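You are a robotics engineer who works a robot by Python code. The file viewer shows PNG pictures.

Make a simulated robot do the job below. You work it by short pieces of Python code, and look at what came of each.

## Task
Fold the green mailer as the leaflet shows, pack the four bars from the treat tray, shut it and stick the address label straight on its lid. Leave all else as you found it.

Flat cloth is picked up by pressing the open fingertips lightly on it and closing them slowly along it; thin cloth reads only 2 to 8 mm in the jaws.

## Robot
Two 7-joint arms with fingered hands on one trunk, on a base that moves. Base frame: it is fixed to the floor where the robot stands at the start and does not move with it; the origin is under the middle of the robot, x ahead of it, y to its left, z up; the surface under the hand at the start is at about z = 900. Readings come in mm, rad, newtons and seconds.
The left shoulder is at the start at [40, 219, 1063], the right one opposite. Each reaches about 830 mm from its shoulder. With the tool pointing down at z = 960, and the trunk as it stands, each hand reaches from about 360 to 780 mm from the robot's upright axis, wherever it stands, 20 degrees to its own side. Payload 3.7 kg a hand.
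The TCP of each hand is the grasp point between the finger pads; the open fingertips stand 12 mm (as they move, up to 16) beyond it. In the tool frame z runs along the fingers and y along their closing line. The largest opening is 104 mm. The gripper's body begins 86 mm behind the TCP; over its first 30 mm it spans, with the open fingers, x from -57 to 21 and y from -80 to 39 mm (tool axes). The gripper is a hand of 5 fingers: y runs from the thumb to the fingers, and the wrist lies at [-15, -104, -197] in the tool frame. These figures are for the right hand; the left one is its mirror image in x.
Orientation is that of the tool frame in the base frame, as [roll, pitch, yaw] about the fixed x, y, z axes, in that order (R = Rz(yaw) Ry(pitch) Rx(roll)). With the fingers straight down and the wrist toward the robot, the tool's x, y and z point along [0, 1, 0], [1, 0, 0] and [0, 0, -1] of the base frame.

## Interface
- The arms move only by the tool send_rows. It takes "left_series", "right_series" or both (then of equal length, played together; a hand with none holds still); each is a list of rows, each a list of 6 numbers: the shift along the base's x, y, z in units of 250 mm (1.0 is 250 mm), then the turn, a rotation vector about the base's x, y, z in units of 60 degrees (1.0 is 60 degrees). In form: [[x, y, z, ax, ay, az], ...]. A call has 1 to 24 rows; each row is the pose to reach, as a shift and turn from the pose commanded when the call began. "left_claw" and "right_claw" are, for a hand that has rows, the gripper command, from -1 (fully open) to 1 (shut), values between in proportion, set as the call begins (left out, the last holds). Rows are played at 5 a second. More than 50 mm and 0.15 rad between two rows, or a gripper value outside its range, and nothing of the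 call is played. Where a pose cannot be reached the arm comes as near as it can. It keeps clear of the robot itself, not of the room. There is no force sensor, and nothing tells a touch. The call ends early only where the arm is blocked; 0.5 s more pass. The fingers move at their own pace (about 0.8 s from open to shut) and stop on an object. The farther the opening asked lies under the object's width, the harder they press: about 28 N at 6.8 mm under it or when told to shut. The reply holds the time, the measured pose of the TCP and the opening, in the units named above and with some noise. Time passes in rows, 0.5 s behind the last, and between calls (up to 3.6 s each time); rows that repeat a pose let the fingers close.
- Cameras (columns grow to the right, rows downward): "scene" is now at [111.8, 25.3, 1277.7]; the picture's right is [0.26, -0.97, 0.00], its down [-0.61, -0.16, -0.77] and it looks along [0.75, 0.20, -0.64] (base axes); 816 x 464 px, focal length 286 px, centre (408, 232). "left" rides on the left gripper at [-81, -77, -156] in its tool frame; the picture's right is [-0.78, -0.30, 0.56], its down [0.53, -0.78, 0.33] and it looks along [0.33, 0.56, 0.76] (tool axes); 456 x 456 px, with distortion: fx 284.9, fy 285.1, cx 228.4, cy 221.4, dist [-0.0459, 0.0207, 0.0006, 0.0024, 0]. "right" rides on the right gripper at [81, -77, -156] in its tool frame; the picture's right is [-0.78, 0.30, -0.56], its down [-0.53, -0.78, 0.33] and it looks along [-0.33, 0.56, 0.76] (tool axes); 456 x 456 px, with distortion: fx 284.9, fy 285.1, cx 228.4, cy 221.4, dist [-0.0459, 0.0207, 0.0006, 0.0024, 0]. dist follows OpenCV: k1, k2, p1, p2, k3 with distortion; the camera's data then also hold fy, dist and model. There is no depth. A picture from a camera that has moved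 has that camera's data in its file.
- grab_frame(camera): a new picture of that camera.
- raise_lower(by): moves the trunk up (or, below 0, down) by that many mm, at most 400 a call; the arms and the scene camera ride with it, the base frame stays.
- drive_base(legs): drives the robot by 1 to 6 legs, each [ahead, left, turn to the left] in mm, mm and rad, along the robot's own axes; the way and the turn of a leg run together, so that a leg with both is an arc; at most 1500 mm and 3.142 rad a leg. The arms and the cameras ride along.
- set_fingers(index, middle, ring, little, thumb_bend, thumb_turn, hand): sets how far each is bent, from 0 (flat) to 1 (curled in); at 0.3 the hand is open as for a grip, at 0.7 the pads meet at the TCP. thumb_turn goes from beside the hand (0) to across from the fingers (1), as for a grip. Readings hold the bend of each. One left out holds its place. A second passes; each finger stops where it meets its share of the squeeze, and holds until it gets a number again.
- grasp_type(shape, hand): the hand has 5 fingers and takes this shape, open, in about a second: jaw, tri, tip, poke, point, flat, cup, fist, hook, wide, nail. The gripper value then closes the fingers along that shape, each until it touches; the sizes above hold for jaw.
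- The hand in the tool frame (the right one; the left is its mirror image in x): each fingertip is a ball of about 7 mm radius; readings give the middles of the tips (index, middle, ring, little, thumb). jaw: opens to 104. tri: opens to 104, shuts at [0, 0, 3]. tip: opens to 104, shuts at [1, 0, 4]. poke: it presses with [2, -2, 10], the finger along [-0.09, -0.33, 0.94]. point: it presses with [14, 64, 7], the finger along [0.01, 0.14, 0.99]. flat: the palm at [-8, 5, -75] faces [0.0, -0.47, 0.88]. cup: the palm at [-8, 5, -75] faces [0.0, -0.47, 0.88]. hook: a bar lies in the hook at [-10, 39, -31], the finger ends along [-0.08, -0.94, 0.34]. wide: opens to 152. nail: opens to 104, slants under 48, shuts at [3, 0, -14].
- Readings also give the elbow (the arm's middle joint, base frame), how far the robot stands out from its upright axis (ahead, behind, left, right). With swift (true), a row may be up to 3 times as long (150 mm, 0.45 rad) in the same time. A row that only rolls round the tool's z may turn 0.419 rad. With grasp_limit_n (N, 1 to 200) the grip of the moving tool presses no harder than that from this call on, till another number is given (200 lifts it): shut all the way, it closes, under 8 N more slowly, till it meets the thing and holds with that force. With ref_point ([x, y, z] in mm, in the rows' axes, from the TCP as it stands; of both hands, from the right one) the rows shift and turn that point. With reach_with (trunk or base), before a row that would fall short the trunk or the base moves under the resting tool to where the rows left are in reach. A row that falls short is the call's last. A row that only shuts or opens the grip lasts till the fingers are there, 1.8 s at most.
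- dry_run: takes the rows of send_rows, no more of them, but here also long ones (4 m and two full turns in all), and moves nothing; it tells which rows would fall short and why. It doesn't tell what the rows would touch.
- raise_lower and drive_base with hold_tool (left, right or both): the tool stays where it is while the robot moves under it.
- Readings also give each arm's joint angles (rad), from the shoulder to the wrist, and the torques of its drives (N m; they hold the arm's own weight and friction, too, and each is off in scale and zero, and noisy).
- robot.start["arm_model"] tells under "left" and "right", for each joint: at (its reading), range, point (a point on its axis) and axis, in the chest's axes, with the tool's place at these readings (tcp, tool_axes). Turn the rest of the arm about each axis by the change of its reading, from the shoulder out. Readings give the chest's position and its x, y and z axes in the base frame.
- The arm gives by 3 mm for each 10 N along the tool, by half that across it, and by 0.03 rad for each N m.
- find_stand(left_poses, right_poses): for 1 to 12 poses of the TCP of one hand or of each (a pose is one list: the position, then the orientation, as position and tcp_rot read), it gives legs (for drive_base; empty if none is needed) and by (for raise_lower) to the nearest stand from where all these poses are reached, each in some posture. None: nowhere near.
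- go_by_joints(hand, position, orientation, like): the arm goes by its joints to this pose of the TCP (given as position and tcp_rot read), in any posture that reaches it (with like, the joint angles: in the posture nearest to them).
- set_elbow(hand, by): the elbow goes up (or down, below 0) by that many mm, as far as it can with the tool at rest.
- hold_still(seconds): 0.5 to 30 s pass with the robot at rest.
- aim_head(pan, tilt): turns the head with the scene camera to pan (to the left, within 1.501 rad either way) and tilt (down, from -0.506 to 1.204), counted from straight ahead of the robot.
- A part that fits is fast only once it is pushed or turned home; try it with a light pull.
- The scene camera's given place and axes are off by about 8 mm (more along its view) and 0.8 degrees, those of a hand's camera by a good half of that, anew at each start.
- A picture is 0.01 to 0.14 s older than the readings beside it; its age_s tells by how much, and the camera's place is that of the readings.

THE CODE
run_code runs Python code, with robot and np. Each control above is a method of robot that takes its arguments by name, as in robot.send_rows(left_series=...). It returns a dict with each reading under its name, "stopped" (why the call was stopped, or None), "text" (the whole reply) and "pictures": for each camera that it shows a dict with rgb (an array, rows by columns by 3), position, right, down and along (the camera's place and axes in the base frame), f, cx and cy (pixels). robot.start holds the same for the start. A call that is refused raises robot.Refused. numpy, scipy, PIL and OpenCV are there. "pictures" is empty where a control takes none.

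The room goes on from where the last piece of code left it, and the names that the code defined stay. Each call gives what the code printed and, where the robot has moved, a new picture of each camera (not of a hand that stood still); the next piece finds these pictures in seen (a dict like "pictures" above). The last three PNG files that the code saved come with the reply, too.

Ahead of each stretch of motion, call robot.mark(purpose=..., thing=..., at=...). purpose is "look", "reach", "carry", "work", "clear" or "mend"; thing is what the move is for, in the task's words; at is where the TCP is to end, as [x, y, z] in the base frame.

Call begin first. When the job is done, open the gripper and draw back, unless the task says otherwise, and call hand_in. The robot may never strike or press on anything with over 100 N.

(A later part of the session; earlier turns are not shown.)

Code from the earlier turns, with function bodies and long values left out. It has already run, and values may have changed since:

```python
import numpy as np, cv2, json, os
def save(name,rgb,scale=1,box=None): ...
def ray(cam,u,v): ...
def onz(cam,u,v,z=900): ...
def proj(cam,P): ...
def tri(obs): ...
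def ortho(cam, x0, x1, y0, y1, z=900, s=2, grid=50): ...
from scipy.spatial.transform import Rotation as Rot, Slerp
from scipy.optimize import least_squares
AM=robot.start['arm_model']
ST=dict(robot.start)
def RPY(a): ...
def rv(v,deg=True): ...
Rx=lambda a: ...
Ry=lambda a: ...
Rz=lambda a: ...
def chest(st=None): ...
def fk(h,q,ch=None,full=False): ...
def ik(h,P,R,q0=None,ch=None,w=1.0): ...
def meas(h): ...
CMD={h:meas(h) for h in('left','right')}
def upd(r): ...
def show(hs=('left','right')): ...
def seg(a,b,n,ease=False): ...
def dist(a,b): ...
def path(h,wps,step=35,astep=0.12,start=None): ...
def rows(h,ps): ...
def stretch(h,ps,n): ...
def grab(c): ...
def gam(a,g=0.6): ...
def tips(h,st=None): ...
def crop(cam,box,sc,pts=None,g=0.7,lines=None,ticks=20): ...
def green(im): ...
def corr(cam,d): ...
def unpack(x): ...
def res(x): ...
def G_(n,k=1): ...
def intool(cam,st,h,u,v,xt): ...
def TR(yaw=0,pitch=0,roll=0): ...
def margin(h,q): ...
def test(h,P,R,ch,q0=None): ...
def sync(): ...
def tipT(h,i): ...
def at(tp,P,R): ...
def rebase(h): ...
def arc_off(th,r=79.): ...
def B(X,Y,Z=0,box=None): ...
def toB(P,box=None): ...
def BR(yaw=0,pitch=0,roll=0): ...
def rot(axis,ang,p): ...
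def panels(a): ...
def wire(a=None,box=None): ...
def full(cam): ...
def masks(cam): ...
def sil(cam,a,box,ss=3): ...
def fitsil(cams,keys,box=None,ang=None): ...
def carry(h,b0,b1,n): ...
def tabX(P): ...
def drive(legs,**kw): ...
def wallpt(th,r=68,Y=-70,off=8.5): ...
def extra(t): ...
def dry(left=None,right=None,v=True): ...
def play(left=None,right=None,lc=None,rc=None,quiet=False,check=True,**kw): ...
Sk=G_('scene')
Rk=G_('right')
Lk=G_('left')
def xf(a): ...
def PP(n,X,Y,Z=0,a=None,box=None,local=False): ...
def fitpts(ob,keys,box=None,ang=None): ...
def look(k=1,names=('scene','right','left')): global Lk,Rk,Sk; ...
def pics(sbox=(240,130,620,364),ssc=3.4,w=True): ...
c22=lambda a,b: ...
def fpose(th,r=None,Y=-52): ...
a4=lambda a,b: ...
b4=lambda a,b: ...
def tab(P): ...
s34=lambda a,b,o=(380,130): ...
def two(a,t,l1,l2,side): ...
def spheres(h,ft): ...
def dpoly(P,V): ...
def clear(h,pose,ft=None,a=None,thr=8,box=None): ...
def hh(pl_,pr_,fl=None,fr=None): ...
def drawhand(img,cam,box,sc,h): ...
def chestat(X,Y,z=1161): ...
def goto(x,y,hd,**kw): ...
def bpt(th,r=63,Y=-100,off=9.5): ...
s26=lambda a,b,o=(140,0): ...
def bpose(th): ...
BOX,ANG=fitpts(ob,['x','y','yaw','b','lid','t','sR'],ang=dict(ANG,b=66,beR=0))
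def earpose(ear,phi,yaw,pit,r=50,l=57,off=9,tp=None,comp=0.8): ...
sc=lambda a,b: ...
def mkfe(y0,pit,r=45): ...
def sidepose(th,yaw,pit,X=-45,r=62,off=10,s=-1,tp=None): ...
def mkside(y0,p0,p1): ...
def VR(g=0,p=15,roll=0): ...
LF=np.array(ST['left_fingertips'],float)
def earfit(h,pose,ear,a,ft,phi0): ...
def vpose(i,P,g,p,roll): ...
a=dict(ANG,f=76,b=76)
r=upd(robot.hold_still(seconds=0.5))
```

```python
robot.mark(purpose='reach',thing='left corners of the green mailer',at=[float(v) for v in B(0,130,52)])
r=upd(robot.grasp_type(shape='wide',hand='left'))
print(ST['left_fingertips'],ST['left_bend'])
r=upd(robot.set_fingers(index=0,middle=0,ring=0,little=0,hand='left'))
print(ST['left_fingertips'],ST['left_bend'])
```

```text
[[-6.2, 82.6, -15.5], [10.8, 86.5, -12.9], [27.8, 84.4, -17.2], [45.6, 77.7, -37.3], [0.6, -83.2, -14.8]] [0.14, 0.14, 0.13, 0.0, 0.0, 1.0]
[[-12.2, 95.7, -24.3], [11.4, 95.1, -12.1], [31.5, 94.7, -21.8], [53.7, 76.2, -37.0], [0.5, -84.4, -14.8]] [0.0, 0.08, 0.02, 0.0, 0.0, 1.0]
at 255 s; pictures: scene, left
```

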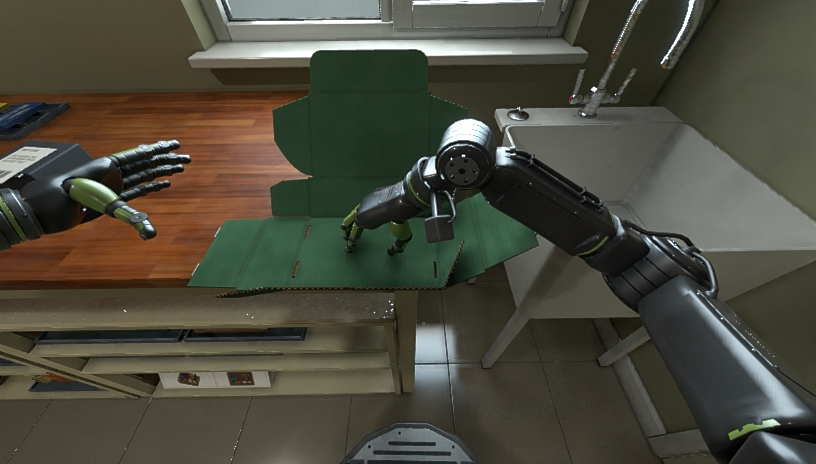

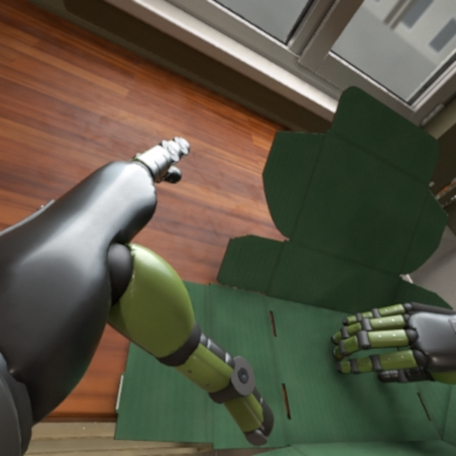

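```python
r=upd(robot.hold_still(seconds=0.5));LF=np.array(ST['left_fingertips'],float);print(LF.tolist())
a=dict(ANG,f=76,b=76)
for p_,roll,g in((12,4,-2),(12,0,-2),(20,2,-3),(12,4,2)):
  for X,Y in((97,127),(100,124),(99,129)):
    q=vpose(1,(X,Y,51 if p_<15 else 46),g,p_,roll);T=toB(q[0]+LF@q[1].T)
    print(p_,roll,g,np.round(T).astype(int).tolist(),earfit('left',q,'beL',a,LF,0),earfit('left',q,'feL',a,LF,0),clear('left',q,ft=LF,a=dict(a,beL=90,feL=90),thr=6))
```

```text
[[-12.2, 95.7, -24.3], [11.3, 102.6, -16.8], [32.2, 98.3, -23.2], [53.7, 76.2, -37.0], [0.5, -84.4, -14.8]]
12 4 -2 [[89, 130, 75], [97, 127, 51], [95, 138, 32], [75, 157, 12], [-90, 132, 48]] (None, 'middle', -7, 54, -1) (np.float64(57.0), 'thumb', 8, 49, 0) middle/beL:-1 middle/b:-1 index/beL:1 thumb/feL:3 thumb/f:3 little/sL:4 index/b:5
12 4 -2 [[92, 127, 75], [100, 124, 51], [98, 135, 32], [78, 154, 12], [-87, 129, 48]] (None, 'middle', -8, 54, 0) (np.float64(92.0), 'thumb', 5, 49, 0) index/beL:-2 middle/beL:-0 middle/b:-0 thumb/feL:-0 thumb/f:1 index/b:1 index/lfL:3 little/sL:4
12 4 -2 [[91, 132, 75], [99, 129, 51], [97, 140, 32], [77, 159, 12], [-88, 134, 48]] (np.float64(72.0), 'index', 11, 75, 0) (np.float64(54.0), 'thumb', 11, 49, 0) middle/beL:2 middle/b:2 index/beL:3 little/sL:4 thumb/feL:5 index/lfL:5 thumb/f:5 index/b:6
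12 0 -2 [[90, 130, 76], [97, 127, 51], [93, 138, 32], [72, 156, 14], [-90, 129, 61]] (None, 'middle', -7, 54, -1) (np.float64(89.0), 'thumb', 5, 62, 0) middle/beL:-1 middle/b:-1 thumb/feL:0 index/beL:1 thumb/f:1 index/b:4 index/lfL:5 little/sL:5
12 0 -2 [[93, 127, 76], [100, 124, 51], [96, 135, 32], [75, 153, 14], [-87, 126, 61]] (None, 'middle', -8, 54, 0) (np.float64(116.0), 'thumb', 5, 61, 0) thumb/feL:-3 index/beL:-2 middle/beL:-0 middle/b:-0 index/b:-0 thumb/f:1 index/lfL:2 little/sL:5
12 0 -2 [[92, 132, 76], [99, 129, 51], [95, 140, 32], [74, 158, 14], [-88, 131, 61]] (np.float64(70.0), 'index', 10, 76, 0) (np.float64(76.0), 'thumb', 10, 61, 0) thumb/feL:2 middle/beL:2 middle/b:2 index/beL:3 index/lfL:3 thumb/f:4 index/b:5 little/sL:5
20 2 -3 [[89, 127, 70], [97, 127, 46], [94, 140, 28], [74, 162, 12], [-90, 133, 49]] (np.float64(110.0), 'index', 6, 71, 0) (np.float64(54.0), 'thenar', 59, 55, 0) index/beL:-2 middle/beL:0 middle/b:0 index/b:2 little/sL:4 thumb/feL:4 thumb/f:4
20 2 -3 [[92, 124, 70], [100, 124, 46], [97, 137, 28], [77, 159, 12], [-87, 130, 49]] (None, 'index', 2, 71, -3) (np.float64(78.0), 'thumb', 7, 50, 0) index/beL:-5 index/b:-2 middle/b:1 middle/beL:1 thumb/feL:1 thumb/f:2 little/sL:4 index/lfL:5
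20 2 -3 [[91, 129, 70], [99, 129, 46], [96, 142, 28], [76, 164, 12], [-88, 135, 49]] (np.float64(93.0), 'index', 6, 71, 0) (np.float64(53.0), 'thenar', 75, 56, -1) index/beL:-0 index/b:2 middle/beL:3 middle/b:3 little/sL:4
12 4 2 [[88, 129, 75], [97, 127, 51], [94, 138, 32], [73, 155, 12], [-90, 119, 48]] (None, 'middle', -7, 54, -1) (None, 'thumb', 2, 49, -9) thumb/feL:-7 thumb/f:-7 middle/beL:-1 middle/b:-1 index/beL:0 little/sL:4 index/b:5
12 4 2 [[91, 126, 75], [100, 124, 51], [97, 135, 32], [76, 152, 12], [-87, 116, 48]] (None, 'middle', -8, 54, 0) (None, 'thumb', 7, 49, -8) thumb/feL:-9 thumb/f:-4 index/beL:-3 middle/beL:-0 middle/b:-0 index/b:1 index/lfL:3 little/sL:4
12 4 2 [[90, 131, 75], [99, 129, 51], [96, 140, 32], [75, 157, 12], [-88, 121, 48]] (np.float64(75.0), 'index', 11, 75, 0) (None, 'thumb', 3, 49, -6) thumb/feL:-8 thumb/f:-5 middle/beL:2 middle/b:2 index/beL:2 little/sL:4 index/lfL:5 index/b:5
at 256 s; pictures: scene
```

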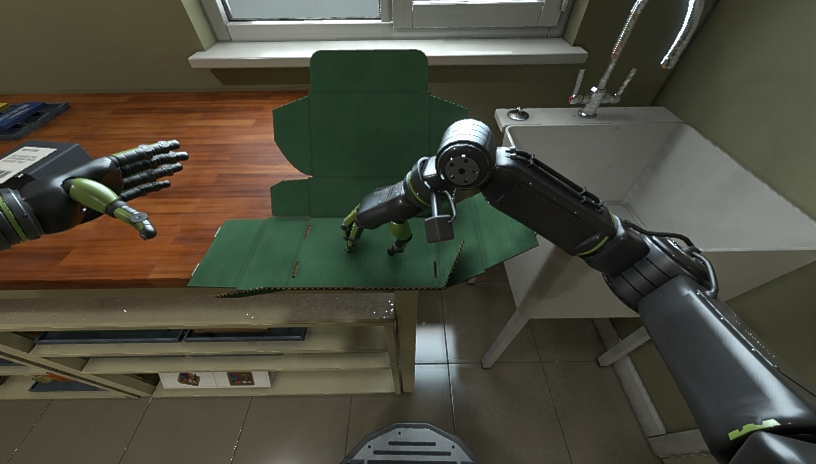

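```python
def thpose(f,phi,g,l=45,r=53,p=16,roll=3):
    a=dict(ANG,f=f,feL=phi);return at(LF[4],PP('feL',-(80+r),120.5+l,-9,a),VR(g,p,roll)),a
A_=[thpose(*v) for v in((62,-10,15),(65,10,16),(70,28,18),(76,46,20),(80,64,22),(80,80,25))]
pA0=path('left',[vpose(4,(-130,215,75),15,20,2),vpose(4,(-140,178,46),15,16,3),A_[0][0]])
pA=path('left',[(p[0],p[1],16) for p,a in A_[1:]],start=pA0[-1])
for p in pA0: print('A0',np.round(toB(p[0]+p[1]@LF[4])),clear('left',p,ft=LF,thr=8))
for p,a in A_: print('A',np.round(toB(p[0]+LF[[4,1]]@p[1].T)).astype(int).tolist(),earfit('left',p,'feL',a,LF,-15),clear('left',p,ft=LF,a=a,thr=8))
a1=dict(ANG,f=75,feL=40)
pB=path('left',[vpose(1,(172,200,50),3,20,3),vpose(1,(178,150,42),-20,28,3),vpose(1,(168,127,41),-28,28,3)],start=pA[-1])
for p in pB: print('B',np.round(toB(p[0]+LF[[4,1]]@p[1].T)).astype(int).tolist(),clear('left',p,ft=LF,a=a1,thr=8))
C_=[((140,126,41),-28,28,50),((120,126,44),-28,24,60),((100,126,48),-27,18,75),((96,127,49),-15,16,78),((96,128,49),-2.5,16,78)]
pC=path('left',[vpose(1,P,g,p_,3)+(16,) for P,g,p_,b in C_],start=pB[-1])
for P,g,p_,b in C_:
    q=vpose(1,P,g,p_,3);a2=dict(a1,b=b)
    print('C',np.round(toB(q[0]+LF[[4,1,0]]@q[1].T)).astype(int).tolist(),earfit('left',q,'beL',a2,LF,0),earfit('left',q,'feL',a2,LF,20),clear('left',q,ft=LF,a=dict(a2,beL=90,feL=40),thr=6))
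print(len(pA0),len(pA),len(pB),len(pC));dry(pA0+pA);dry(pA0+pA+pB+pC)
```

```text
A0 [-97. 236. 119.] 
A0 [-113.  225.   97.] 
A0 [-130.  215.   75.] 
A0 [-135.  197.   61.] 
A0 [-140.  178.   46.] thumb/feL:-0 little/iL:1 little/TABLE:4 littleP/iL:7
A0 [-120.  163.   39.] thumb/feL:-8 little/iL:-6 little/TABLE:-3 littleP/iL:0 littleP/TABLE:3 palm/iL:5
A [[-120, 163, 39], [61, 214, 39]] (np.float64(12.0), 'thenar', 86, 53, -1) thumb/feL:-8 little/iL:-6 little/TABLE:-3 littleP/iL:0 littleP/TABLE:3 palm/iL:5
A [[-103, 166, 48], [76, 220, 47]] (np.float64(20.0), 'thumb', 80, 54, -1) thumb/feL:-9 little/iL:2 thenar/feL:5 little/TABLE:5
A [[-86, 164, 54], [92, 224, 54]] (np.float64(29.0), 'thumb', 76, 56, -1) thumb/feL:-1
A [[-67, 158, 58], [108, 224, 57]] (np.float64(46.0), 'thumb', 45, 53, 0) thumb/feL:0
A [[-53, 148, 59], [120, 221, 58]] (np.float64(64.0), 'thumb', 45, 53, 0) thumb/feL:0
A [[-47, 137, 60], [122, 218, 59]] (np.float64(80.0), 'thumb', 45, 53, 0) thumb/feL:0
B [[-40, 150, 57], [136, 214, 57]] thumb/feL:8
B [[-33, 162, 55], [149, 210, 55]] 
B [[-24, 175, 52], [161, 205, 53]] 
B [[-15, 188, 50], [172, 200, 50]] 
B [[-12, 194, 48], [175, 188, 49]] 
B [[-8, 201, 46], [177, 175, 47]] 
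B [[-4, 206, 44], [178, 163, 45]] 
B [[1, 212, 42], [178, 150, 42]] little/TABLE:8
B [[1, 213, 41], [173, 138, 42]] index/lfL:4 little/TABLE:7
B [[2, 213, 41], [168, 127, 41]] index/lfL:-1 indexP/lfL:1 little/TABLE:7
C [[-26, 212, 41], [140, 126, 41], [131, 126, 65]] (np.float64(92.0), 'index', 3, 82, 0) (np.float64(20.0), 'thumb', 107, 26, 33) index/lfL:-5 index/b:-1 index/beL:-0 index/lid:6
C [[-46, 212, 44], [120, 126, 44], [112, 128, 68]] (np.float64(103.0), 'index', 5, 75, 0) (np.float64(20.0), 'thumb', 101, 34, 19) index/beL:-1 index/b:1 index/lfL:4 middle/beL:5 middle/b:5
C [[-68, 209, 48], [100, 126, 48], [93, 130, 72]] (np.float64(83.0), 'index', 8, 73, 0) (np.float64(20.0), 'thumb', 92, 44, 9) middle/beL:1 middle/b:1 index/beL:1 index/b:3 index/lfL:5
C [[-85, 173, 49], [96, 127, 49], [88, 130, 73]] (np.float64(82.0), 'index', 8, 73, 0) (np.float64(35.0), 'thumb', 82, 50, 0) middle/b:0 middle/beL:0 index/beL:1 index/b:3 little/sL:4 index/lfL:6
C [[-91, 134, 49], [96, 128, 49], [88, 129, 73]] (np.float64(88.0), 'index', 8, 73, 0) (np.float64(52.0), 'thenar', 60, 53, -1) thenar/feL:-13 thumb/feL:-10 index/beL:0 middle/b:1 middle/beL:1 index/b:3 little/sL:4 thumb/f:5 index/lfL:6
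6 8 10 10
left hand would fall short: row 12, 13 (row 12: joint 3, 5 at its end (1 is at the shoulder); short by 10.0 mm and 0.017 rad; another posture of the arm reaches the last pose; with reach_with the robot looks for a place from which the rows are in reach)
left hand would fall short: row 9 (row 9: joint 3, 5 at its end (1 is at the shoulder); short by 10.0 mm and 0.017 rad; another posture of the arm reaches the last pose; with reach_with the robot looks for a place from which the rows are in reach)
at 256 s; pictures: scene
```

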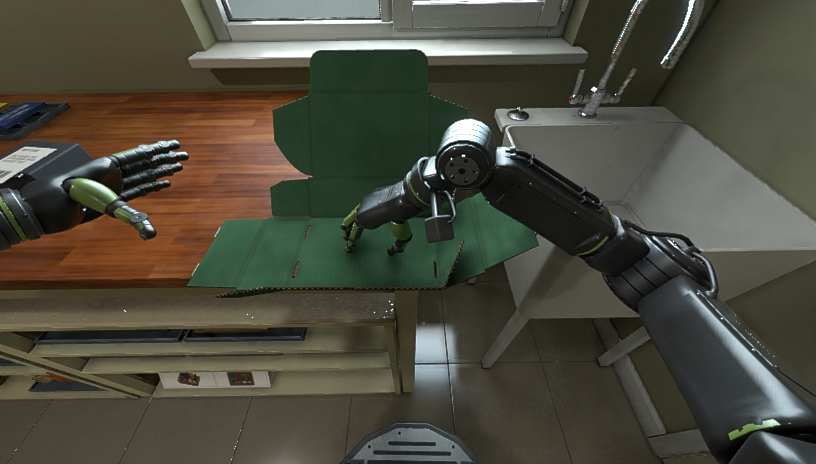

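```python
A_=[thpose(f,phi,g,l=l,r=r_,p=p_,roll=ro) for f,phi,g,l,r_,p_,ro in((62,-10,15,48,52,20,8),(65,10,15,50,49,20,8),(70,28,15,53,46,20,7),(76,46,15,56,45,20,6),(80,62,15,58,44,20,5),(80,78,15,58,44,20,4))]
pA0=path('left',[vpose(4,(-135,215,70),15,22,5),vpose(4,(-146,180,39),15,20,8),A_[0][0]])
pA=path('left',[(p[0],p[1],16) for p,a in A_[1:]],start=pA0[-1])
for p in pA0: print('A0',np.round(toB(p[0]+p[1]@LF[4])),clear('left',p,ft=LF,thr=8))
for p,a in A_: print('A',np.round(toB(p[0]+LF[[4,1]]@p[1].T)).astype(int).tolist(),earfit('left',p,'feL',a,LF,-15),clear('left',p,ft=LF,a=a,thr=8))
pB=path('left',[vpose(1,(176,190,50),3,22,3),vpose(1,(180,150,42),-20,28,3),vpose(1,(174,128,41),-28,28,3)],start=pA[-1])
for p in pB: print('B',np.round(toB(p[0]+LF[[4,1]]@p[1].T)).astype(int).tolist(),clear('left',p,ft=LF,a=a1,thr=8))
pC=path('left',[vpose(1,P,g,p_,3)+(16,) for P,g,p_,b in C_],start=pB[-1])
print(len(pA0),len(pA),len(pB),len(pC));dry(pA0+pA);dry(pA0+pA+pB+pC)
```

```text
A0 [-98. 236. 117.] 
A0 [-117.  225.   94.] 
A0 [-135.  215.   70.] 
A0 [-141.  198.   55.] 
A0 [-146.  180.   39.] thumb/feL:4
A0 [-120.  166.   38.] thumb/feL:-7
A [[-120, 166, 38], [62, 211, 53]] (np.float64(12.0), 'thumb', 81, 56, -1) thumb/feL:-9
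A [[-101, 171, 44], [80, 216, 59]] (np.float64(21.0), 'thumb', 78, 53, 0) thumb/feL:-8
A [[-80, 172, 49], [101, 218, 61]] (np.float64(31.0), 'thumb', 77, 50, 0) thumb/feL:-3
A [[-58, 166, 52], [123, 213, 61]] (np.float64(46.0), 'thumb', 56, 45, -1) thumb/feL:0
A [[-41, 156, 51], [139, 204, 57]] (np.float64(62.0), 'thumb', 58, 44, -1) thumb/feL:0
A [[-34, 141, 53], [147, 191, 56]] (np.float64(78.0), 'thumb', 58, 44, -1) thumb/feL:0 ring/beL:6
B [[-23, 160, 51], [162, 191, 53]] 
B [[-11, 178, 50], [176, 190, 50]] 
B [[-9, 187, 48], [179, 180, 48]] 
B [[-5, 196, 46], [180, 170, 47]] 
B [[-2, 204, 44], [181, 160, 44]] 
B [[3, 212, 42], [180, 150, 42]] little/TABLE:8
B [[5, 213, 41], [177, 139, 42]] index/lfL:6 little/TABLE:7
B [[8, 214, 41], [174, 128, 41]] index/lfL:2 indexP/lfL:2 little/TABLE:7
6 9 8 11
left hand would fall short: row 11, 12, 13, 14, 15 (row 11: joint 3, 5 at its end (1 is at the shoulder); short by 5.0 mm and 0.0 rad; another posture of the arm reaches the last pose; with reach_with the robot looks for a place from which the rows are in reach)
left hand would fall short: row 8, 9, 10, 11, 12, 13, 14, 15, 16, 17, 18, 19, 20, 21, 22, 23, 24 (row 8: joint 3, 5 at its end (1 is at the shoulder); short by 5.0 mm and 0.0 rad; another posture of the arm reaches the last pose; with reach_with the robot looks for a place from which the rows are in reach)
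at 256 s; pictures: scene
```

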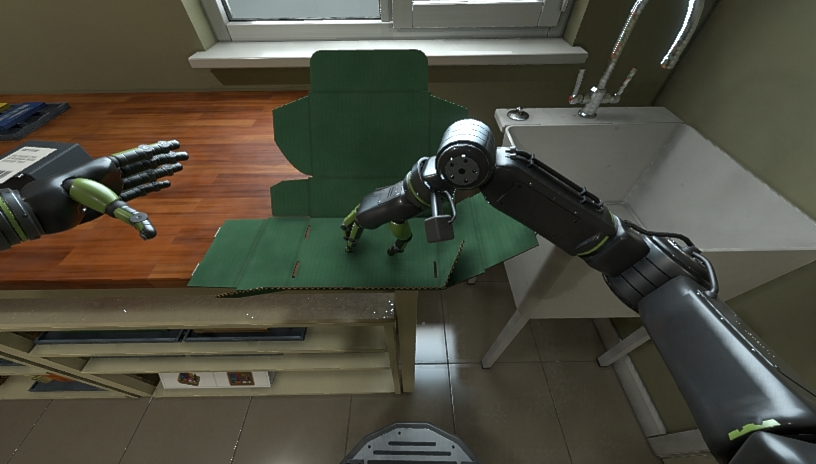

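```python
print(AM['left']['range'])
def ikz(h,P,R,ez,q0):
    rg=np.array(AM[h]['range']);q0=np.clip(q0,rg[:,0]+1e-3,rg[:,1]-1e-3)
    def f(q):
        p,r_,pts=fk(h,q,None,True)
        return np.r_[p-P,200*Rot.from_matrix(r_@R.T).as_rotvec(),.2*(pts[3][2]-ez),.3*(q-q0)]
    s=least_squares(f,q0,bounds=(rg[:,0],rg[:,1]),max_nfev=80);q=s.x;e=f(q);pts=fk(h,q,None,True)[2]
    return q,f"e={np.linalg.norm(e[:3]):.0f}/{np.degrees(np.linalg.norm(e[3:6])/200):.0f} q={np.round(q,2).tolist()} m={margin(h,q).min():.2f} elb={toB(pts[3]).round()} wr={toB(pts[5]).round()}"
for ez in(1050,980,900):
    q=np.array(ST['left_joint angles']);print(ez)
    for p in(CMD['left'],pA0[-1],pA[-1],pB[-1],pC[-1]):
        q,s=ikz('left',p[0],p[1],ez,q);print('  ',s)
```

```text
[[-1.15192, 2.96706], [-0.40143, 2.56563], [-2.56563, 2.56563], [0.03491, 2.51327], [-2.86234, 2.86234], [-2.00713, 2.00713], [-3.00197, 3.00197]]
1050
   e=0/0 q=[2.19, 1.87, -2.03, 2.06, 2.07, -0.65, 0.68] m=0.45 elb=[-427.  459.  148.] wr=[-144.  407.  205.]
   e=0/0 q=[2.03, 1.89, -2.4, 2.28, 2.76, -0.14, -0.33] m=0.10 elb=[-441.  456.  148.] wr=[-183.  333.   84.]
   e=0/0 q=[0.19, 1.42, -0.45, 2.11, 1.51, -0.09, 1.1] m=0.41 elb=[-343.  461.  148.] wr=[-98. 307. 100.]
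   e=0/0 q=[1.22, 1.1, -1.33, 1.31, 2.67, -1.12, -0.3] m=0.20 elb=[-218.  419.  148.] wr=[ 70. 372. 113.]
   e=0/0 q=[0.08, 1.43, -0.4, 2.09, 2.84, -0.34, -0.27] m=0.02 elb=[-349.  461.  148.] wr=[-103.  314.   85.]
980
   e=0/0 q=[2.75, 2.02, -2.38, 2.06, 1.83, -0.9, 0.82] m=0.18 elb=[-406.  441.   78.] wr=[-144.  407.  205.]
   e=2/0 q=[2.34, 2.05, -2.57, 2.28, 1.96, -0.31, 0.4] m=0.00 elb=[-459.  437.   91.] wr=[-184.  333.   86.]
   e=0/0 q=[-0.05, 1.19, -0.06, 2.11, 1.47, -0.35, 1.01] m=0.41 elb=[-357.  442.   78.] wr=[-98. 307. 100.]
   e=0/0 q=[0.81, 0.95, -0.63, 1.31, 2.25, -1.3, -0.07] m=0.61 elb=[-221.  397.   78.] wr=[ 70. 372. 113.]
   e=0/0 q=[-0.12, 1.19, -0.04, 2.09, 2.22, -0.5, 0.27] m=0.42 elb=[-367.  443.   78.] wr=[-103.  314.   85.]
900
   e=2/1 q=[2.97, 2.16, -2.46, 2.07, 1.7, -1.08, 0.87] m=0.00 elb=[-386.  419.   32.] wr=[-147.  406.  202.]
   e=9/1 q=[2.76, 2.53, -2.57, 2.29, 1.59, -0.9, 0.6] m=0.00 elb=[-452.  342.  -42.] wr=[-190.  337.   89.]
   e=77/3 q=[2.97, 2.57, -2.57, 2.24, 1.45, -1.07, 0.77] m=0.00 elb=[-403.  331.  -60.] wr=[-166.  346.  113.]
   e=124/26 q=[2.97, 2.4, -2.57, 2.04, 1.84, -1.23, 0.27] m=0.00 elb=[-396.  372.  -27.] wr=[-140.  397.  116.]
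   e=65/6 q=[2.96, 2.57, -2.57, 2.25, 1.68, -1.21, 0.66] m=0.00 elb=[-404.  331.  -60.] wr=[-167.  345.  113.]
at 256 s; pictures: none, as the robot has not moved
```

```python
P0=vpose(4,(-140,210,75),15,22,5)
for ez in(990,950):
    q=np.array([-.4,1.2,.3,2.2,2.0,-.4,.3]);print(ez)
    for i,p in enumerate((P0,pA0[-1],pA[-1],pB[-1],pC[-1])):
        q,s=ikz('left',p[0],p[1],ez,q);print('  ',s)
        if i==0 and ez==950: qg=q.copy()
q0=np.array(ST['left_joint angles'])
for t in np.linspace(0,1,9):
    p,R,pts=fk('left',q0+(qg-q0)*t,None,True);print(np.round(toB(p)),np.round(toB(p+LF[[4,1]]@R.T)).tolist(),clear('left',(p,R),ft=LF,thr=20))
print(Rot.from_matrix(P0[1]).as_euler('xyz'),qg)
```

```text
990
   e=0/0 q=[-0.89, 0.99, 0.89, 2.27, 2.01, -0.57, 0.48] m=0.24 elb=[-490.  425.   88.] wr=[-203.  374.  128.]
   e=0/0 q=[-0.78, 1.08, 0.55, 2.28, 1.96, -0.31, 0.4] m=0.23 elb=[-457.  436.   88.] wr=[-183.  333.   84.]
   e=0/0 q=[-0.04, 1.22, -0.09, 2.11, 1.48, -0.31, 1.02] m=0.41 elb=[-356.  446.   88.] wr=[-98. 307. 100.]
   e=0/0 q=[0.86, 0.98, -0.72, 1.31, 2.31, -1.27, -0.1] m=0.56 elb=[-221.  402.   88.] wr=[ 70. 372. 113.]
   e=0/0 q=[-0.12, 1.22, -0.06, 2.09, 2.28, -0.47, 0.22] m=0.42 elb=[-365.  446.   88.] wr=[-103.  314.   85.]
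950
   e=0/0 q=[-0.71, 0.9, 0.82, 2.27, 1.88, -0.72, 0.57] m=0.24 elb=[-484.  408.   48.] wr=[-203.  374.  128.]
   e=0/0 q=[-0.64, 0.96, 0.51, 2.28, 1.79, -0.47, 0.52] m=0.23 elb=[-462.  416.   48.] wr=[-183.  333.   84.]
   e=0/0 q=[-0.05, 1.08, 0.01, 2.11, 1.44, -0.47, 0.97] m=0.41 elb=[-360.  428.   48.] wr=[-98. 307. 100.]
   e=0/0 q=[0.72, 0.84, -0.38, 1.31, 2.07, -1.41, 0.0] m=0.60 elb=[-217.  377.   48.] wr=[ 70. 372. 113.]
   e=0/0 q=[-0.12, 1.08, 0.04, 2.09, 2.06, -0.6, 0.39] m=0.42 elb=[-371.  428.   48.] wr=[-103.  314.   85.]
[  6. 256. 134.] [[-79.0, 247.0, 140.0], [100.0, 302.0, 132.0]] 
[  6. 195. 127.] [[-80.0, 201.0, 133.0], [106.0, 223.0, 126.0]] 
[ -3. 144. 121.] [[-87.0, 163.0, 126.0], [100.0, 158.0, 121.0]] 
[-15. 110. 119.] [[-96.0, 136.0, 121.0], [90.0, 113.0, 120.0]] 
[-25.  93. 118.] [[-105.0, 124.0, 117.0], [80.0, 93.0, 122.0]] 
[-30.  97. 117.] [[-111.0, 125.0, 112.0], [74.0, 99.0, 123.0]] 
[-34. 120. 110.] [[-117.0, 141.0, 104.0], [70.0, 132.0, 117.0]] 
[-40. 161.  96.] [[-125.0, 170.0, 91.0], [61.0, 186.0, 102.0]] 
[-55. 216.  77.] [[-140.0, 210.0, 75.0], [41.0, 258.0, 81.0]] 
[2.9 1.2 1.7] [-0.7  0.9  0.8  2.3  1.9 -0.7  0.6]
at 256 s; pictures: none, as the robot has not moved
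```

```python
def mkABC(pp,ro,g):
    A_=[thpose(f,phi,g,l=l,r=r_,p=pp,roll=ro) for f,phi,l,r_ in((62,-10,48,46),(65,10,50,45),(70,28,53,44),(76,46,56,44),(80,62,58,44),(80,78,58,44))]
    pA0=path('left',[vpose(4,(-135,215,70),g,pp,ro),vpose(4,(-146,180,34),g,pp,ro),A_[0][0]])
    pA=path('left',[(p[0],p[1],16) for p,a in A_[1:]],start=pA0[-1])
    pB=path('left',[vpose(1,(176,190,50),3,30,3),vpose(1,(180,150,42),-20,28,3),vpose(1,(174,128,41),-28,28,3)],start=pA[-1])
    pC=path('left',[vpose(1,P,g_,p_,3)+(16,) for P,g_,p_,b in C_],start=pB[-1])
    return A_,pA0,pA,pB,pC
for pp,ro,g in((30,0,15),(40,0,15),(30,-5,12),(35,5,12)):
    A_,pA0,pA,pB,pC=mkABC(pp,ro,g);print(pp,ro,g,dry(pA0+pA+pB+pC,v=False))
    for p,a in A_: print('  A',np.round(toB(p[0]+LF[[4,1]]@p[1].T)).astype(int).tolist(),earfit('left',p,'feL',a,LF,-15),clear('left',p,ft=LF,a=a,thr=8))
```

```text
30 0 15 True
  A [[-117, 166, 33], [62, 221, 24]] (np.float64(14.0), 'thenar', 86, 51, 0) thumb/feL:-9 little/iL:-8 little/TABLE:-7 littleP/iL:1 ring/iL:1 littleP/TABLE:4 ring/TABLE:4
  A [[-99, 171, 41], [80, 227, 32]] (np.float64(21.0), 'thumb', 77, 49, -1) thumb/feL:-9 little/iL:-3 little/TABLE:0
  A [[-79, 172, 47], [100, 227, 39]] (np.float64(31.0), 'thumb', 77, 49, -1) thumb/feL:-4 little/iL:4 little/TABLE:7
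  A [[-58, 166, 51], [121, 221, 43]] (np.float64(46.0), 'thumb', 56, 44, -1) thumb/feL:0
  A [[-41, 156, 51], [137, 211, 43]] (np.float64(62.0), 'thumb', 58, 44, -1) thumb/feL:0
  A [[-34, 141, 53], [145, 197, 45]] (np.float64(78.0), 'thumb', 58, 44, -1) thumb/feL:0 middle/beL:7
40 0 15 True
  A [[-117, 166, 33], [62, 223, 26]] (np.float64(19.0), 'thenar', 83, 56, -1) thumb/feL:-8 little/iL:-2 little/TABLE:1 ring/iL:5
  A [[-99, 171, 41], [79, 228, 34]] (np.float64(24.0), 'thumb', 81, 54, 0) thumb/feL:-9 little/iL:6
  A [[-79, 172, 47], [99, 228, 40]] (np.float64(33.0), 'thumb', 76, 51, -1) thumb/feL:-6
  A [[-58, 166, 51], [121, 222, 44]] (np.float64(46.0), 'thumb', 56, 44, -1) thumb/feL:0
  A [[-41, 156, 51], [137, 212, 45]] (np.float64(62.0), 'thumb', 58, 44, -1) thumb/feL:0
  A [[-34, 141, 53], [145, 198, 46]] (np.float64(78.0), 'thumb', 58, 44, -1) thumb/feL:0
30 -5 12 True
  A [[-117, 166, 33], [61, 220, 10]] (np.float64(14.0), 'thenar', 86, 48, 0) littleP/iL:-9 thumb/feL:-9 little/iL:-9 little/TABLE:-8 ring/iL:-7 ring/TABLE:-7 littleP/TABLE:-6 middle/iL:2 ringP/iL:3 palm/iL:4 middle/TABLE:5 ringP/TABLE:6 palm/TABLE:7
  A [[-99, 171, 41], [79, 225, 18]] (np.float64(21.0), 'thumb', 77, 47, -1) thumb/feL:-9 little/iL:-9 little/TABLE:-8 ring/iL:-5 ring/TABLE:-2 littleP/iL:-1 littleP/TABLE:2
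  A [[-79, 172, 47], [99, 225, 25]] (np.float64(32.0), 'thumb', 77, 47, 0) little/iL:-8 little/TABLE:-5 thumb/feL:-4 ring/TABLE:5 littleP/iL:5 ring/iL:7
  A [[-58, 166, 51], [120, 219, 28]] (np.float64(46.0), 'thumb', 56, 44, -1) little/TABLE:-1 little/iL:-1 thumb/feL:0
  A [[-41, 156, 51], [137, 209, 29]] (np.float64(62.0), 'thumb', 58, 44, -1) little/TABLE:-1 thumb/feL:0 little/iL:7 index/beL:8
  A [[-34, 141, 53], [145, 195, 30]] (np.float64(78.0), 'thumb', 58, 44, -1) thumb/feL:0 little/TABLE:1 middle/beL:5 index/beL:7
35 5 12 True
  A [[-117, 166, 33], [67, 204, 38]] (np.float64(21.0), 'thenar', 82, 55, 0) thumb/feL:-8 little/iL:5
  A [[-99, 171, 41], [84, 209, 46]] (np.float64(25.0), 'thumb', 81, 53, 0) thumb/feL:-8
  A [[-79, 172, 47], [104, 209, 53]] (np.float64(34.0), 'thumb', 76, 51, 0) thumb/feL:-7
  A [[-58, 166, 51], [126, 203, 57]] (np.float64(46.0), 'thumb', 56, 44, -1) thumb/feL:0 middle/beL:6
  A [[-41, 156, 51], [142, 193, 57]] (np.float64(62.0), 'thumb', 58, 44, -1) thumb/feL:0
  A [[-34, 141, 53], [150, 179, 59]] (np.float64(78.0), 'thumb', 58, 44, -1) thumb/feL:0 ring/beL:2
at 256 s; pictures: scene
```

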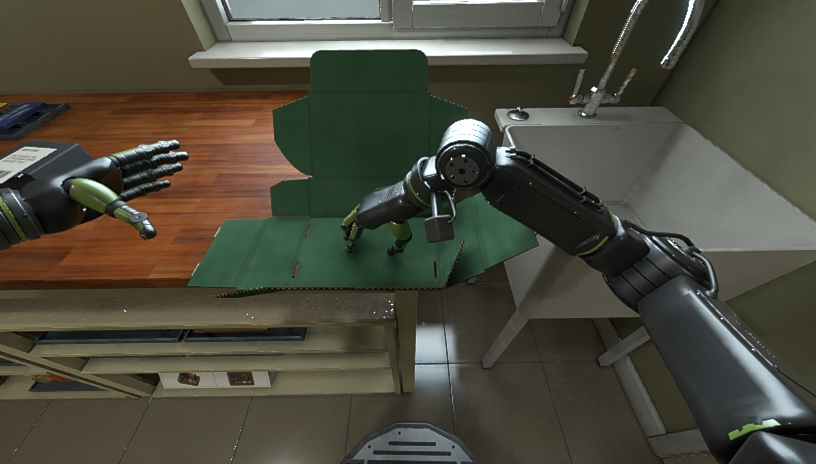

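```python
A_=[thpose(f,phi,15,l=l,r=r_,p=30,roll=ro) for f,phi,l,r_,ro in((62,-10,58,43,8),(65,10,58,42,7),(70,28,57,42,6),(76,46,57,43,5),(80,62,58,44,4),(80,78,58,44,3))]
pA0=path('left',[vpose(4,(-135,220,68),15,28,5),vpose(4,(-144,186,32),15,30,8),A_[0][0]])
pA=path('left',[(p[0],p[1],16) for p,a in A_[1:]],start=pA0[-1])
pB=path('left',[vpose(1,(176,190,50),3,30,3),vpose(1,(180,150,42),-20,28,3),vpose(1,(174,128,41),-28,28,3)],start=pA[-1])
pC=path('left',[vpose(1,P,g_,p_,3)+(16,) for P,g_,p_,b in C_],start=pB[-1])
for p in pA0: print('A0',np.round(toB(p[0]+p[1]@LF[4])),clear('left',p,ft=LF,thr=6))
bad=False
for p,a in A_:
    c=clear('left',p,ft=LF,a=a,thr=4);print('  A',np.round(toB(p[0]+LF[[4,1]]@p[1].T)).astype(int).tolist(),c);bad|=('TABLE' in c)
ok=dry(pA0+pA+pB+pC)
if ok and not bad:
    robot.mark(purpose='work',thing='front left ear of the green mailer',at=[float(v) for v in pA[-1][0]])
    play(left=pA0+pA)
    look();a_=dict(ANG,f=78,feL=78);l=wire(a_)
    save('a.png',crop(Sk,(160,130,540,364),3.4,lines=l));save('b.png',crop(Rk,full(Rk),2.2,lines=l));save('c.png',crop(Lk,full(Lk),2.2,lines=l))
```

```text
A0 [-98. 237. 117.] 
A0 [-117.  229.   92.] 
A0 [-135.  220.   68.] 
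A0 [-140.  203.   50.] 
A0 [-144.  186.   32.] thumb/feL:5
A0 [-117.  176.   29.] thumb/feL:-7 little/iL:6
  A [[-117, 176, 29], [65, 219, 43]] thumb/feL:-9
  A [[-97, 179, 39], [85, 223, 50]] thumb/feL:-9
  A [[-77, 175, 46], [105, 221, 55]] thumb/feL:-4
  A [[-57, 167, 50], [124, 214, 56]] thumb/feL:0
  A [[-41, 156, 51], [139, 205, 54]] thumb/feL:0
  A [[-34, 141, 53], [147, 192, 53]] thumb/feL:0
every row is in reach
left p [ 447.4 -217.3  948.5] err [ 1.1  0.7 -3.2] rerr [-0.3  0.1  0. ] w 165.8 q [0.33, 1.43, -0.52, 2.14, 1.2, -0.31, 1.37] elb [18.2, 37.5, 1061.1]
t 259.4 stopped None chest [2.7, -493.8, 1102.7]
at 259 s; pictures: scene, left, a.png, b.png, c.png
```

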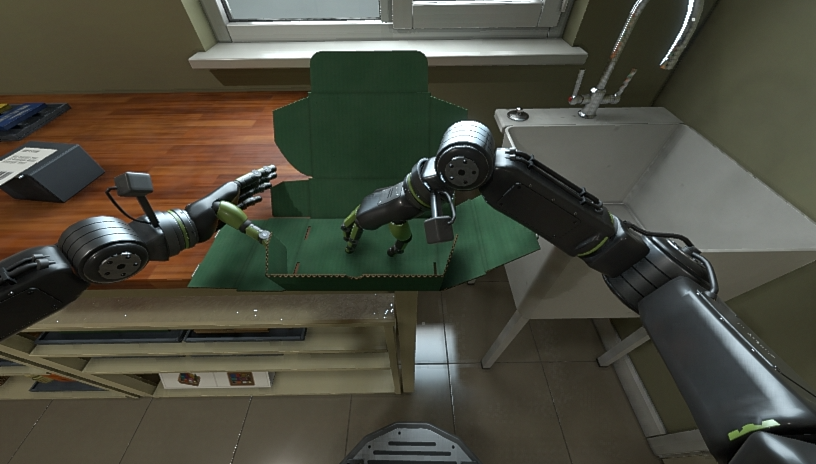

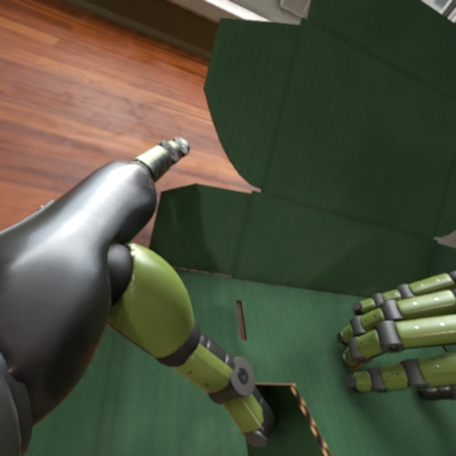

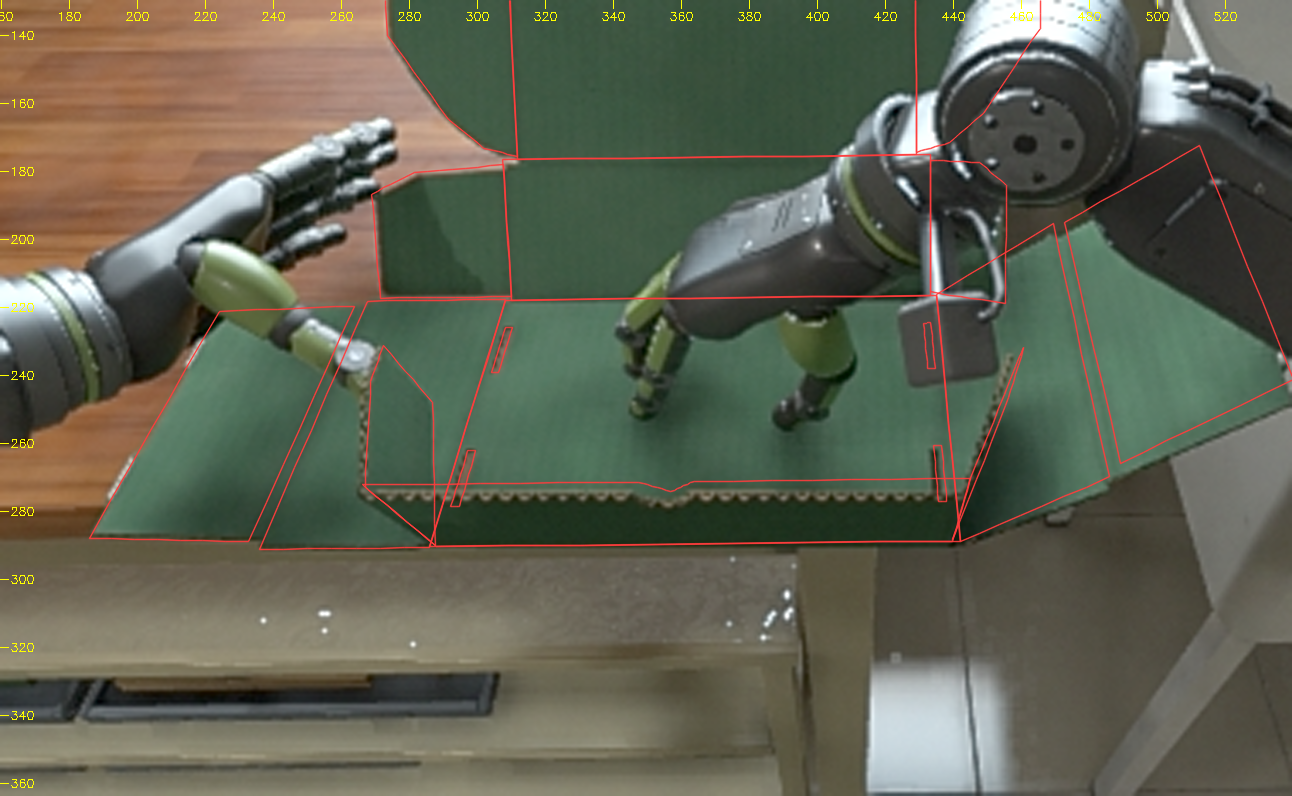

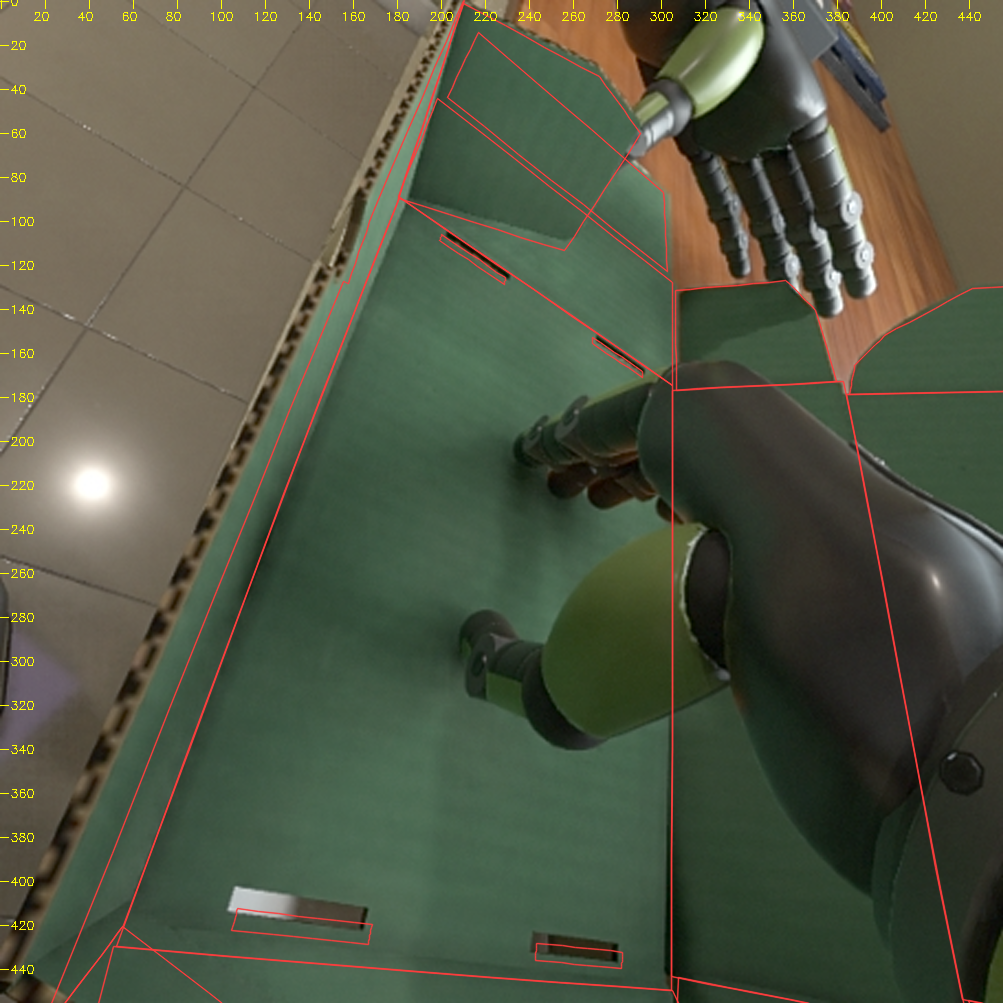

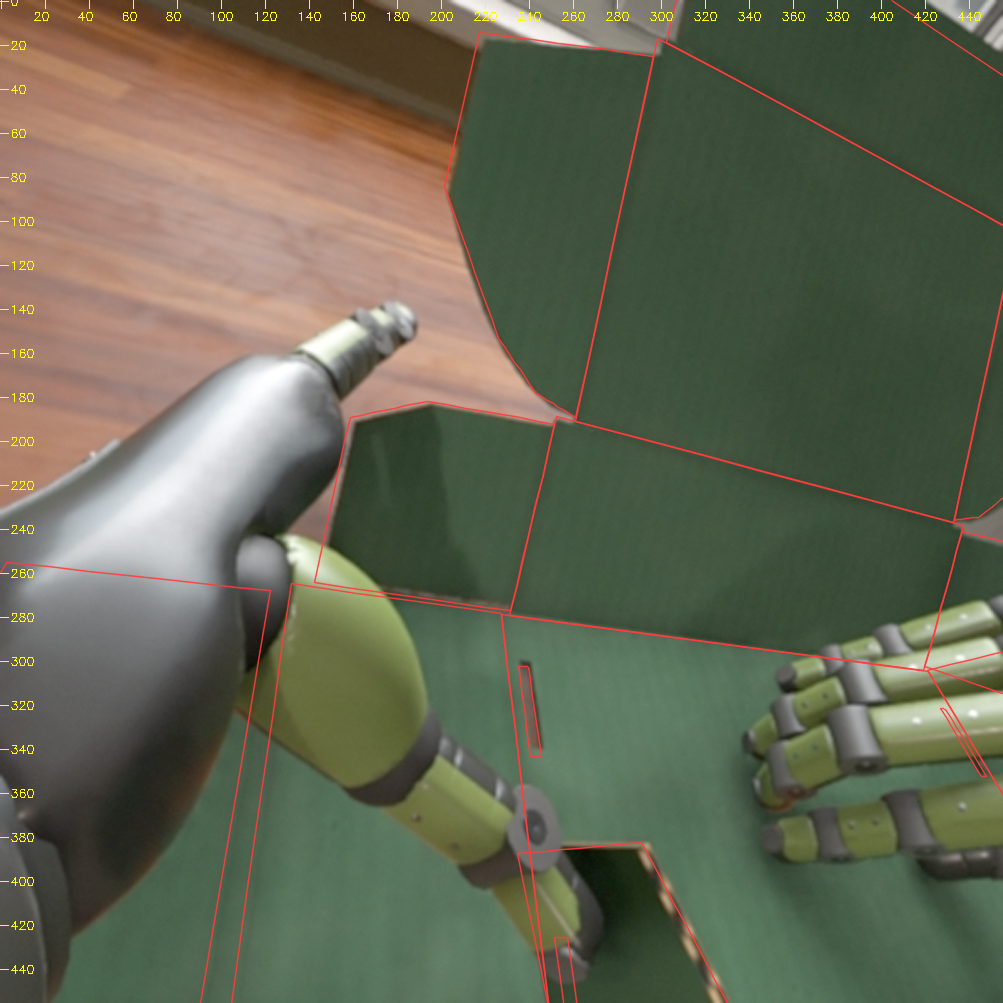

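```python
ANG.update(f=74,feL=38,feR=72,sR=40)
pC1=path('left',[vpose(1,P,g_,p_,3)+(16,) for P,g_,p_,b in C_[:3]],start=pB[-1])
robot.mark(purpose='work',thing='back wall and back left ear of the green mailer',at=[float(v) for v in pC1[-1][0]])
play(left=pB+pC1)
print(ST['left_fingertips'],np.round(toB(tips('left'))).tolist())
look();ANG.update(b=73,beL=25);pics((160,100,540,334))
```

```text
left p [ 397.3 -211.6  947.9] err [ 3.3  4.6 -2.5] rerr [ 0.1 -0.4 -0. ] w 165.8 q [0.43, 1.09, -0.38, 1.59, 2.43, -1.2, -0.04] elb [71.8, 12.0, 971.9]
t 262.9 stopped None chest [3.6, -493.8, 1100.5]
[[-8.9, 97.0, -26.0], [11.6, 101.4, -13.7], [32.7, 98.7, -24.4], [53.7, 76.2, -37.0], [0.5, -84.4, -14.8]] [[99.0, 135.0, 68.0], [102.0, 128.0, 45.0], [108.0, 144.0, 28.0], [97.0, 170.0, 11.0], [-64.0, 213.0, 45.0]]
at 263 s; pictures: scene, left, a.png, b.png, c.png
```

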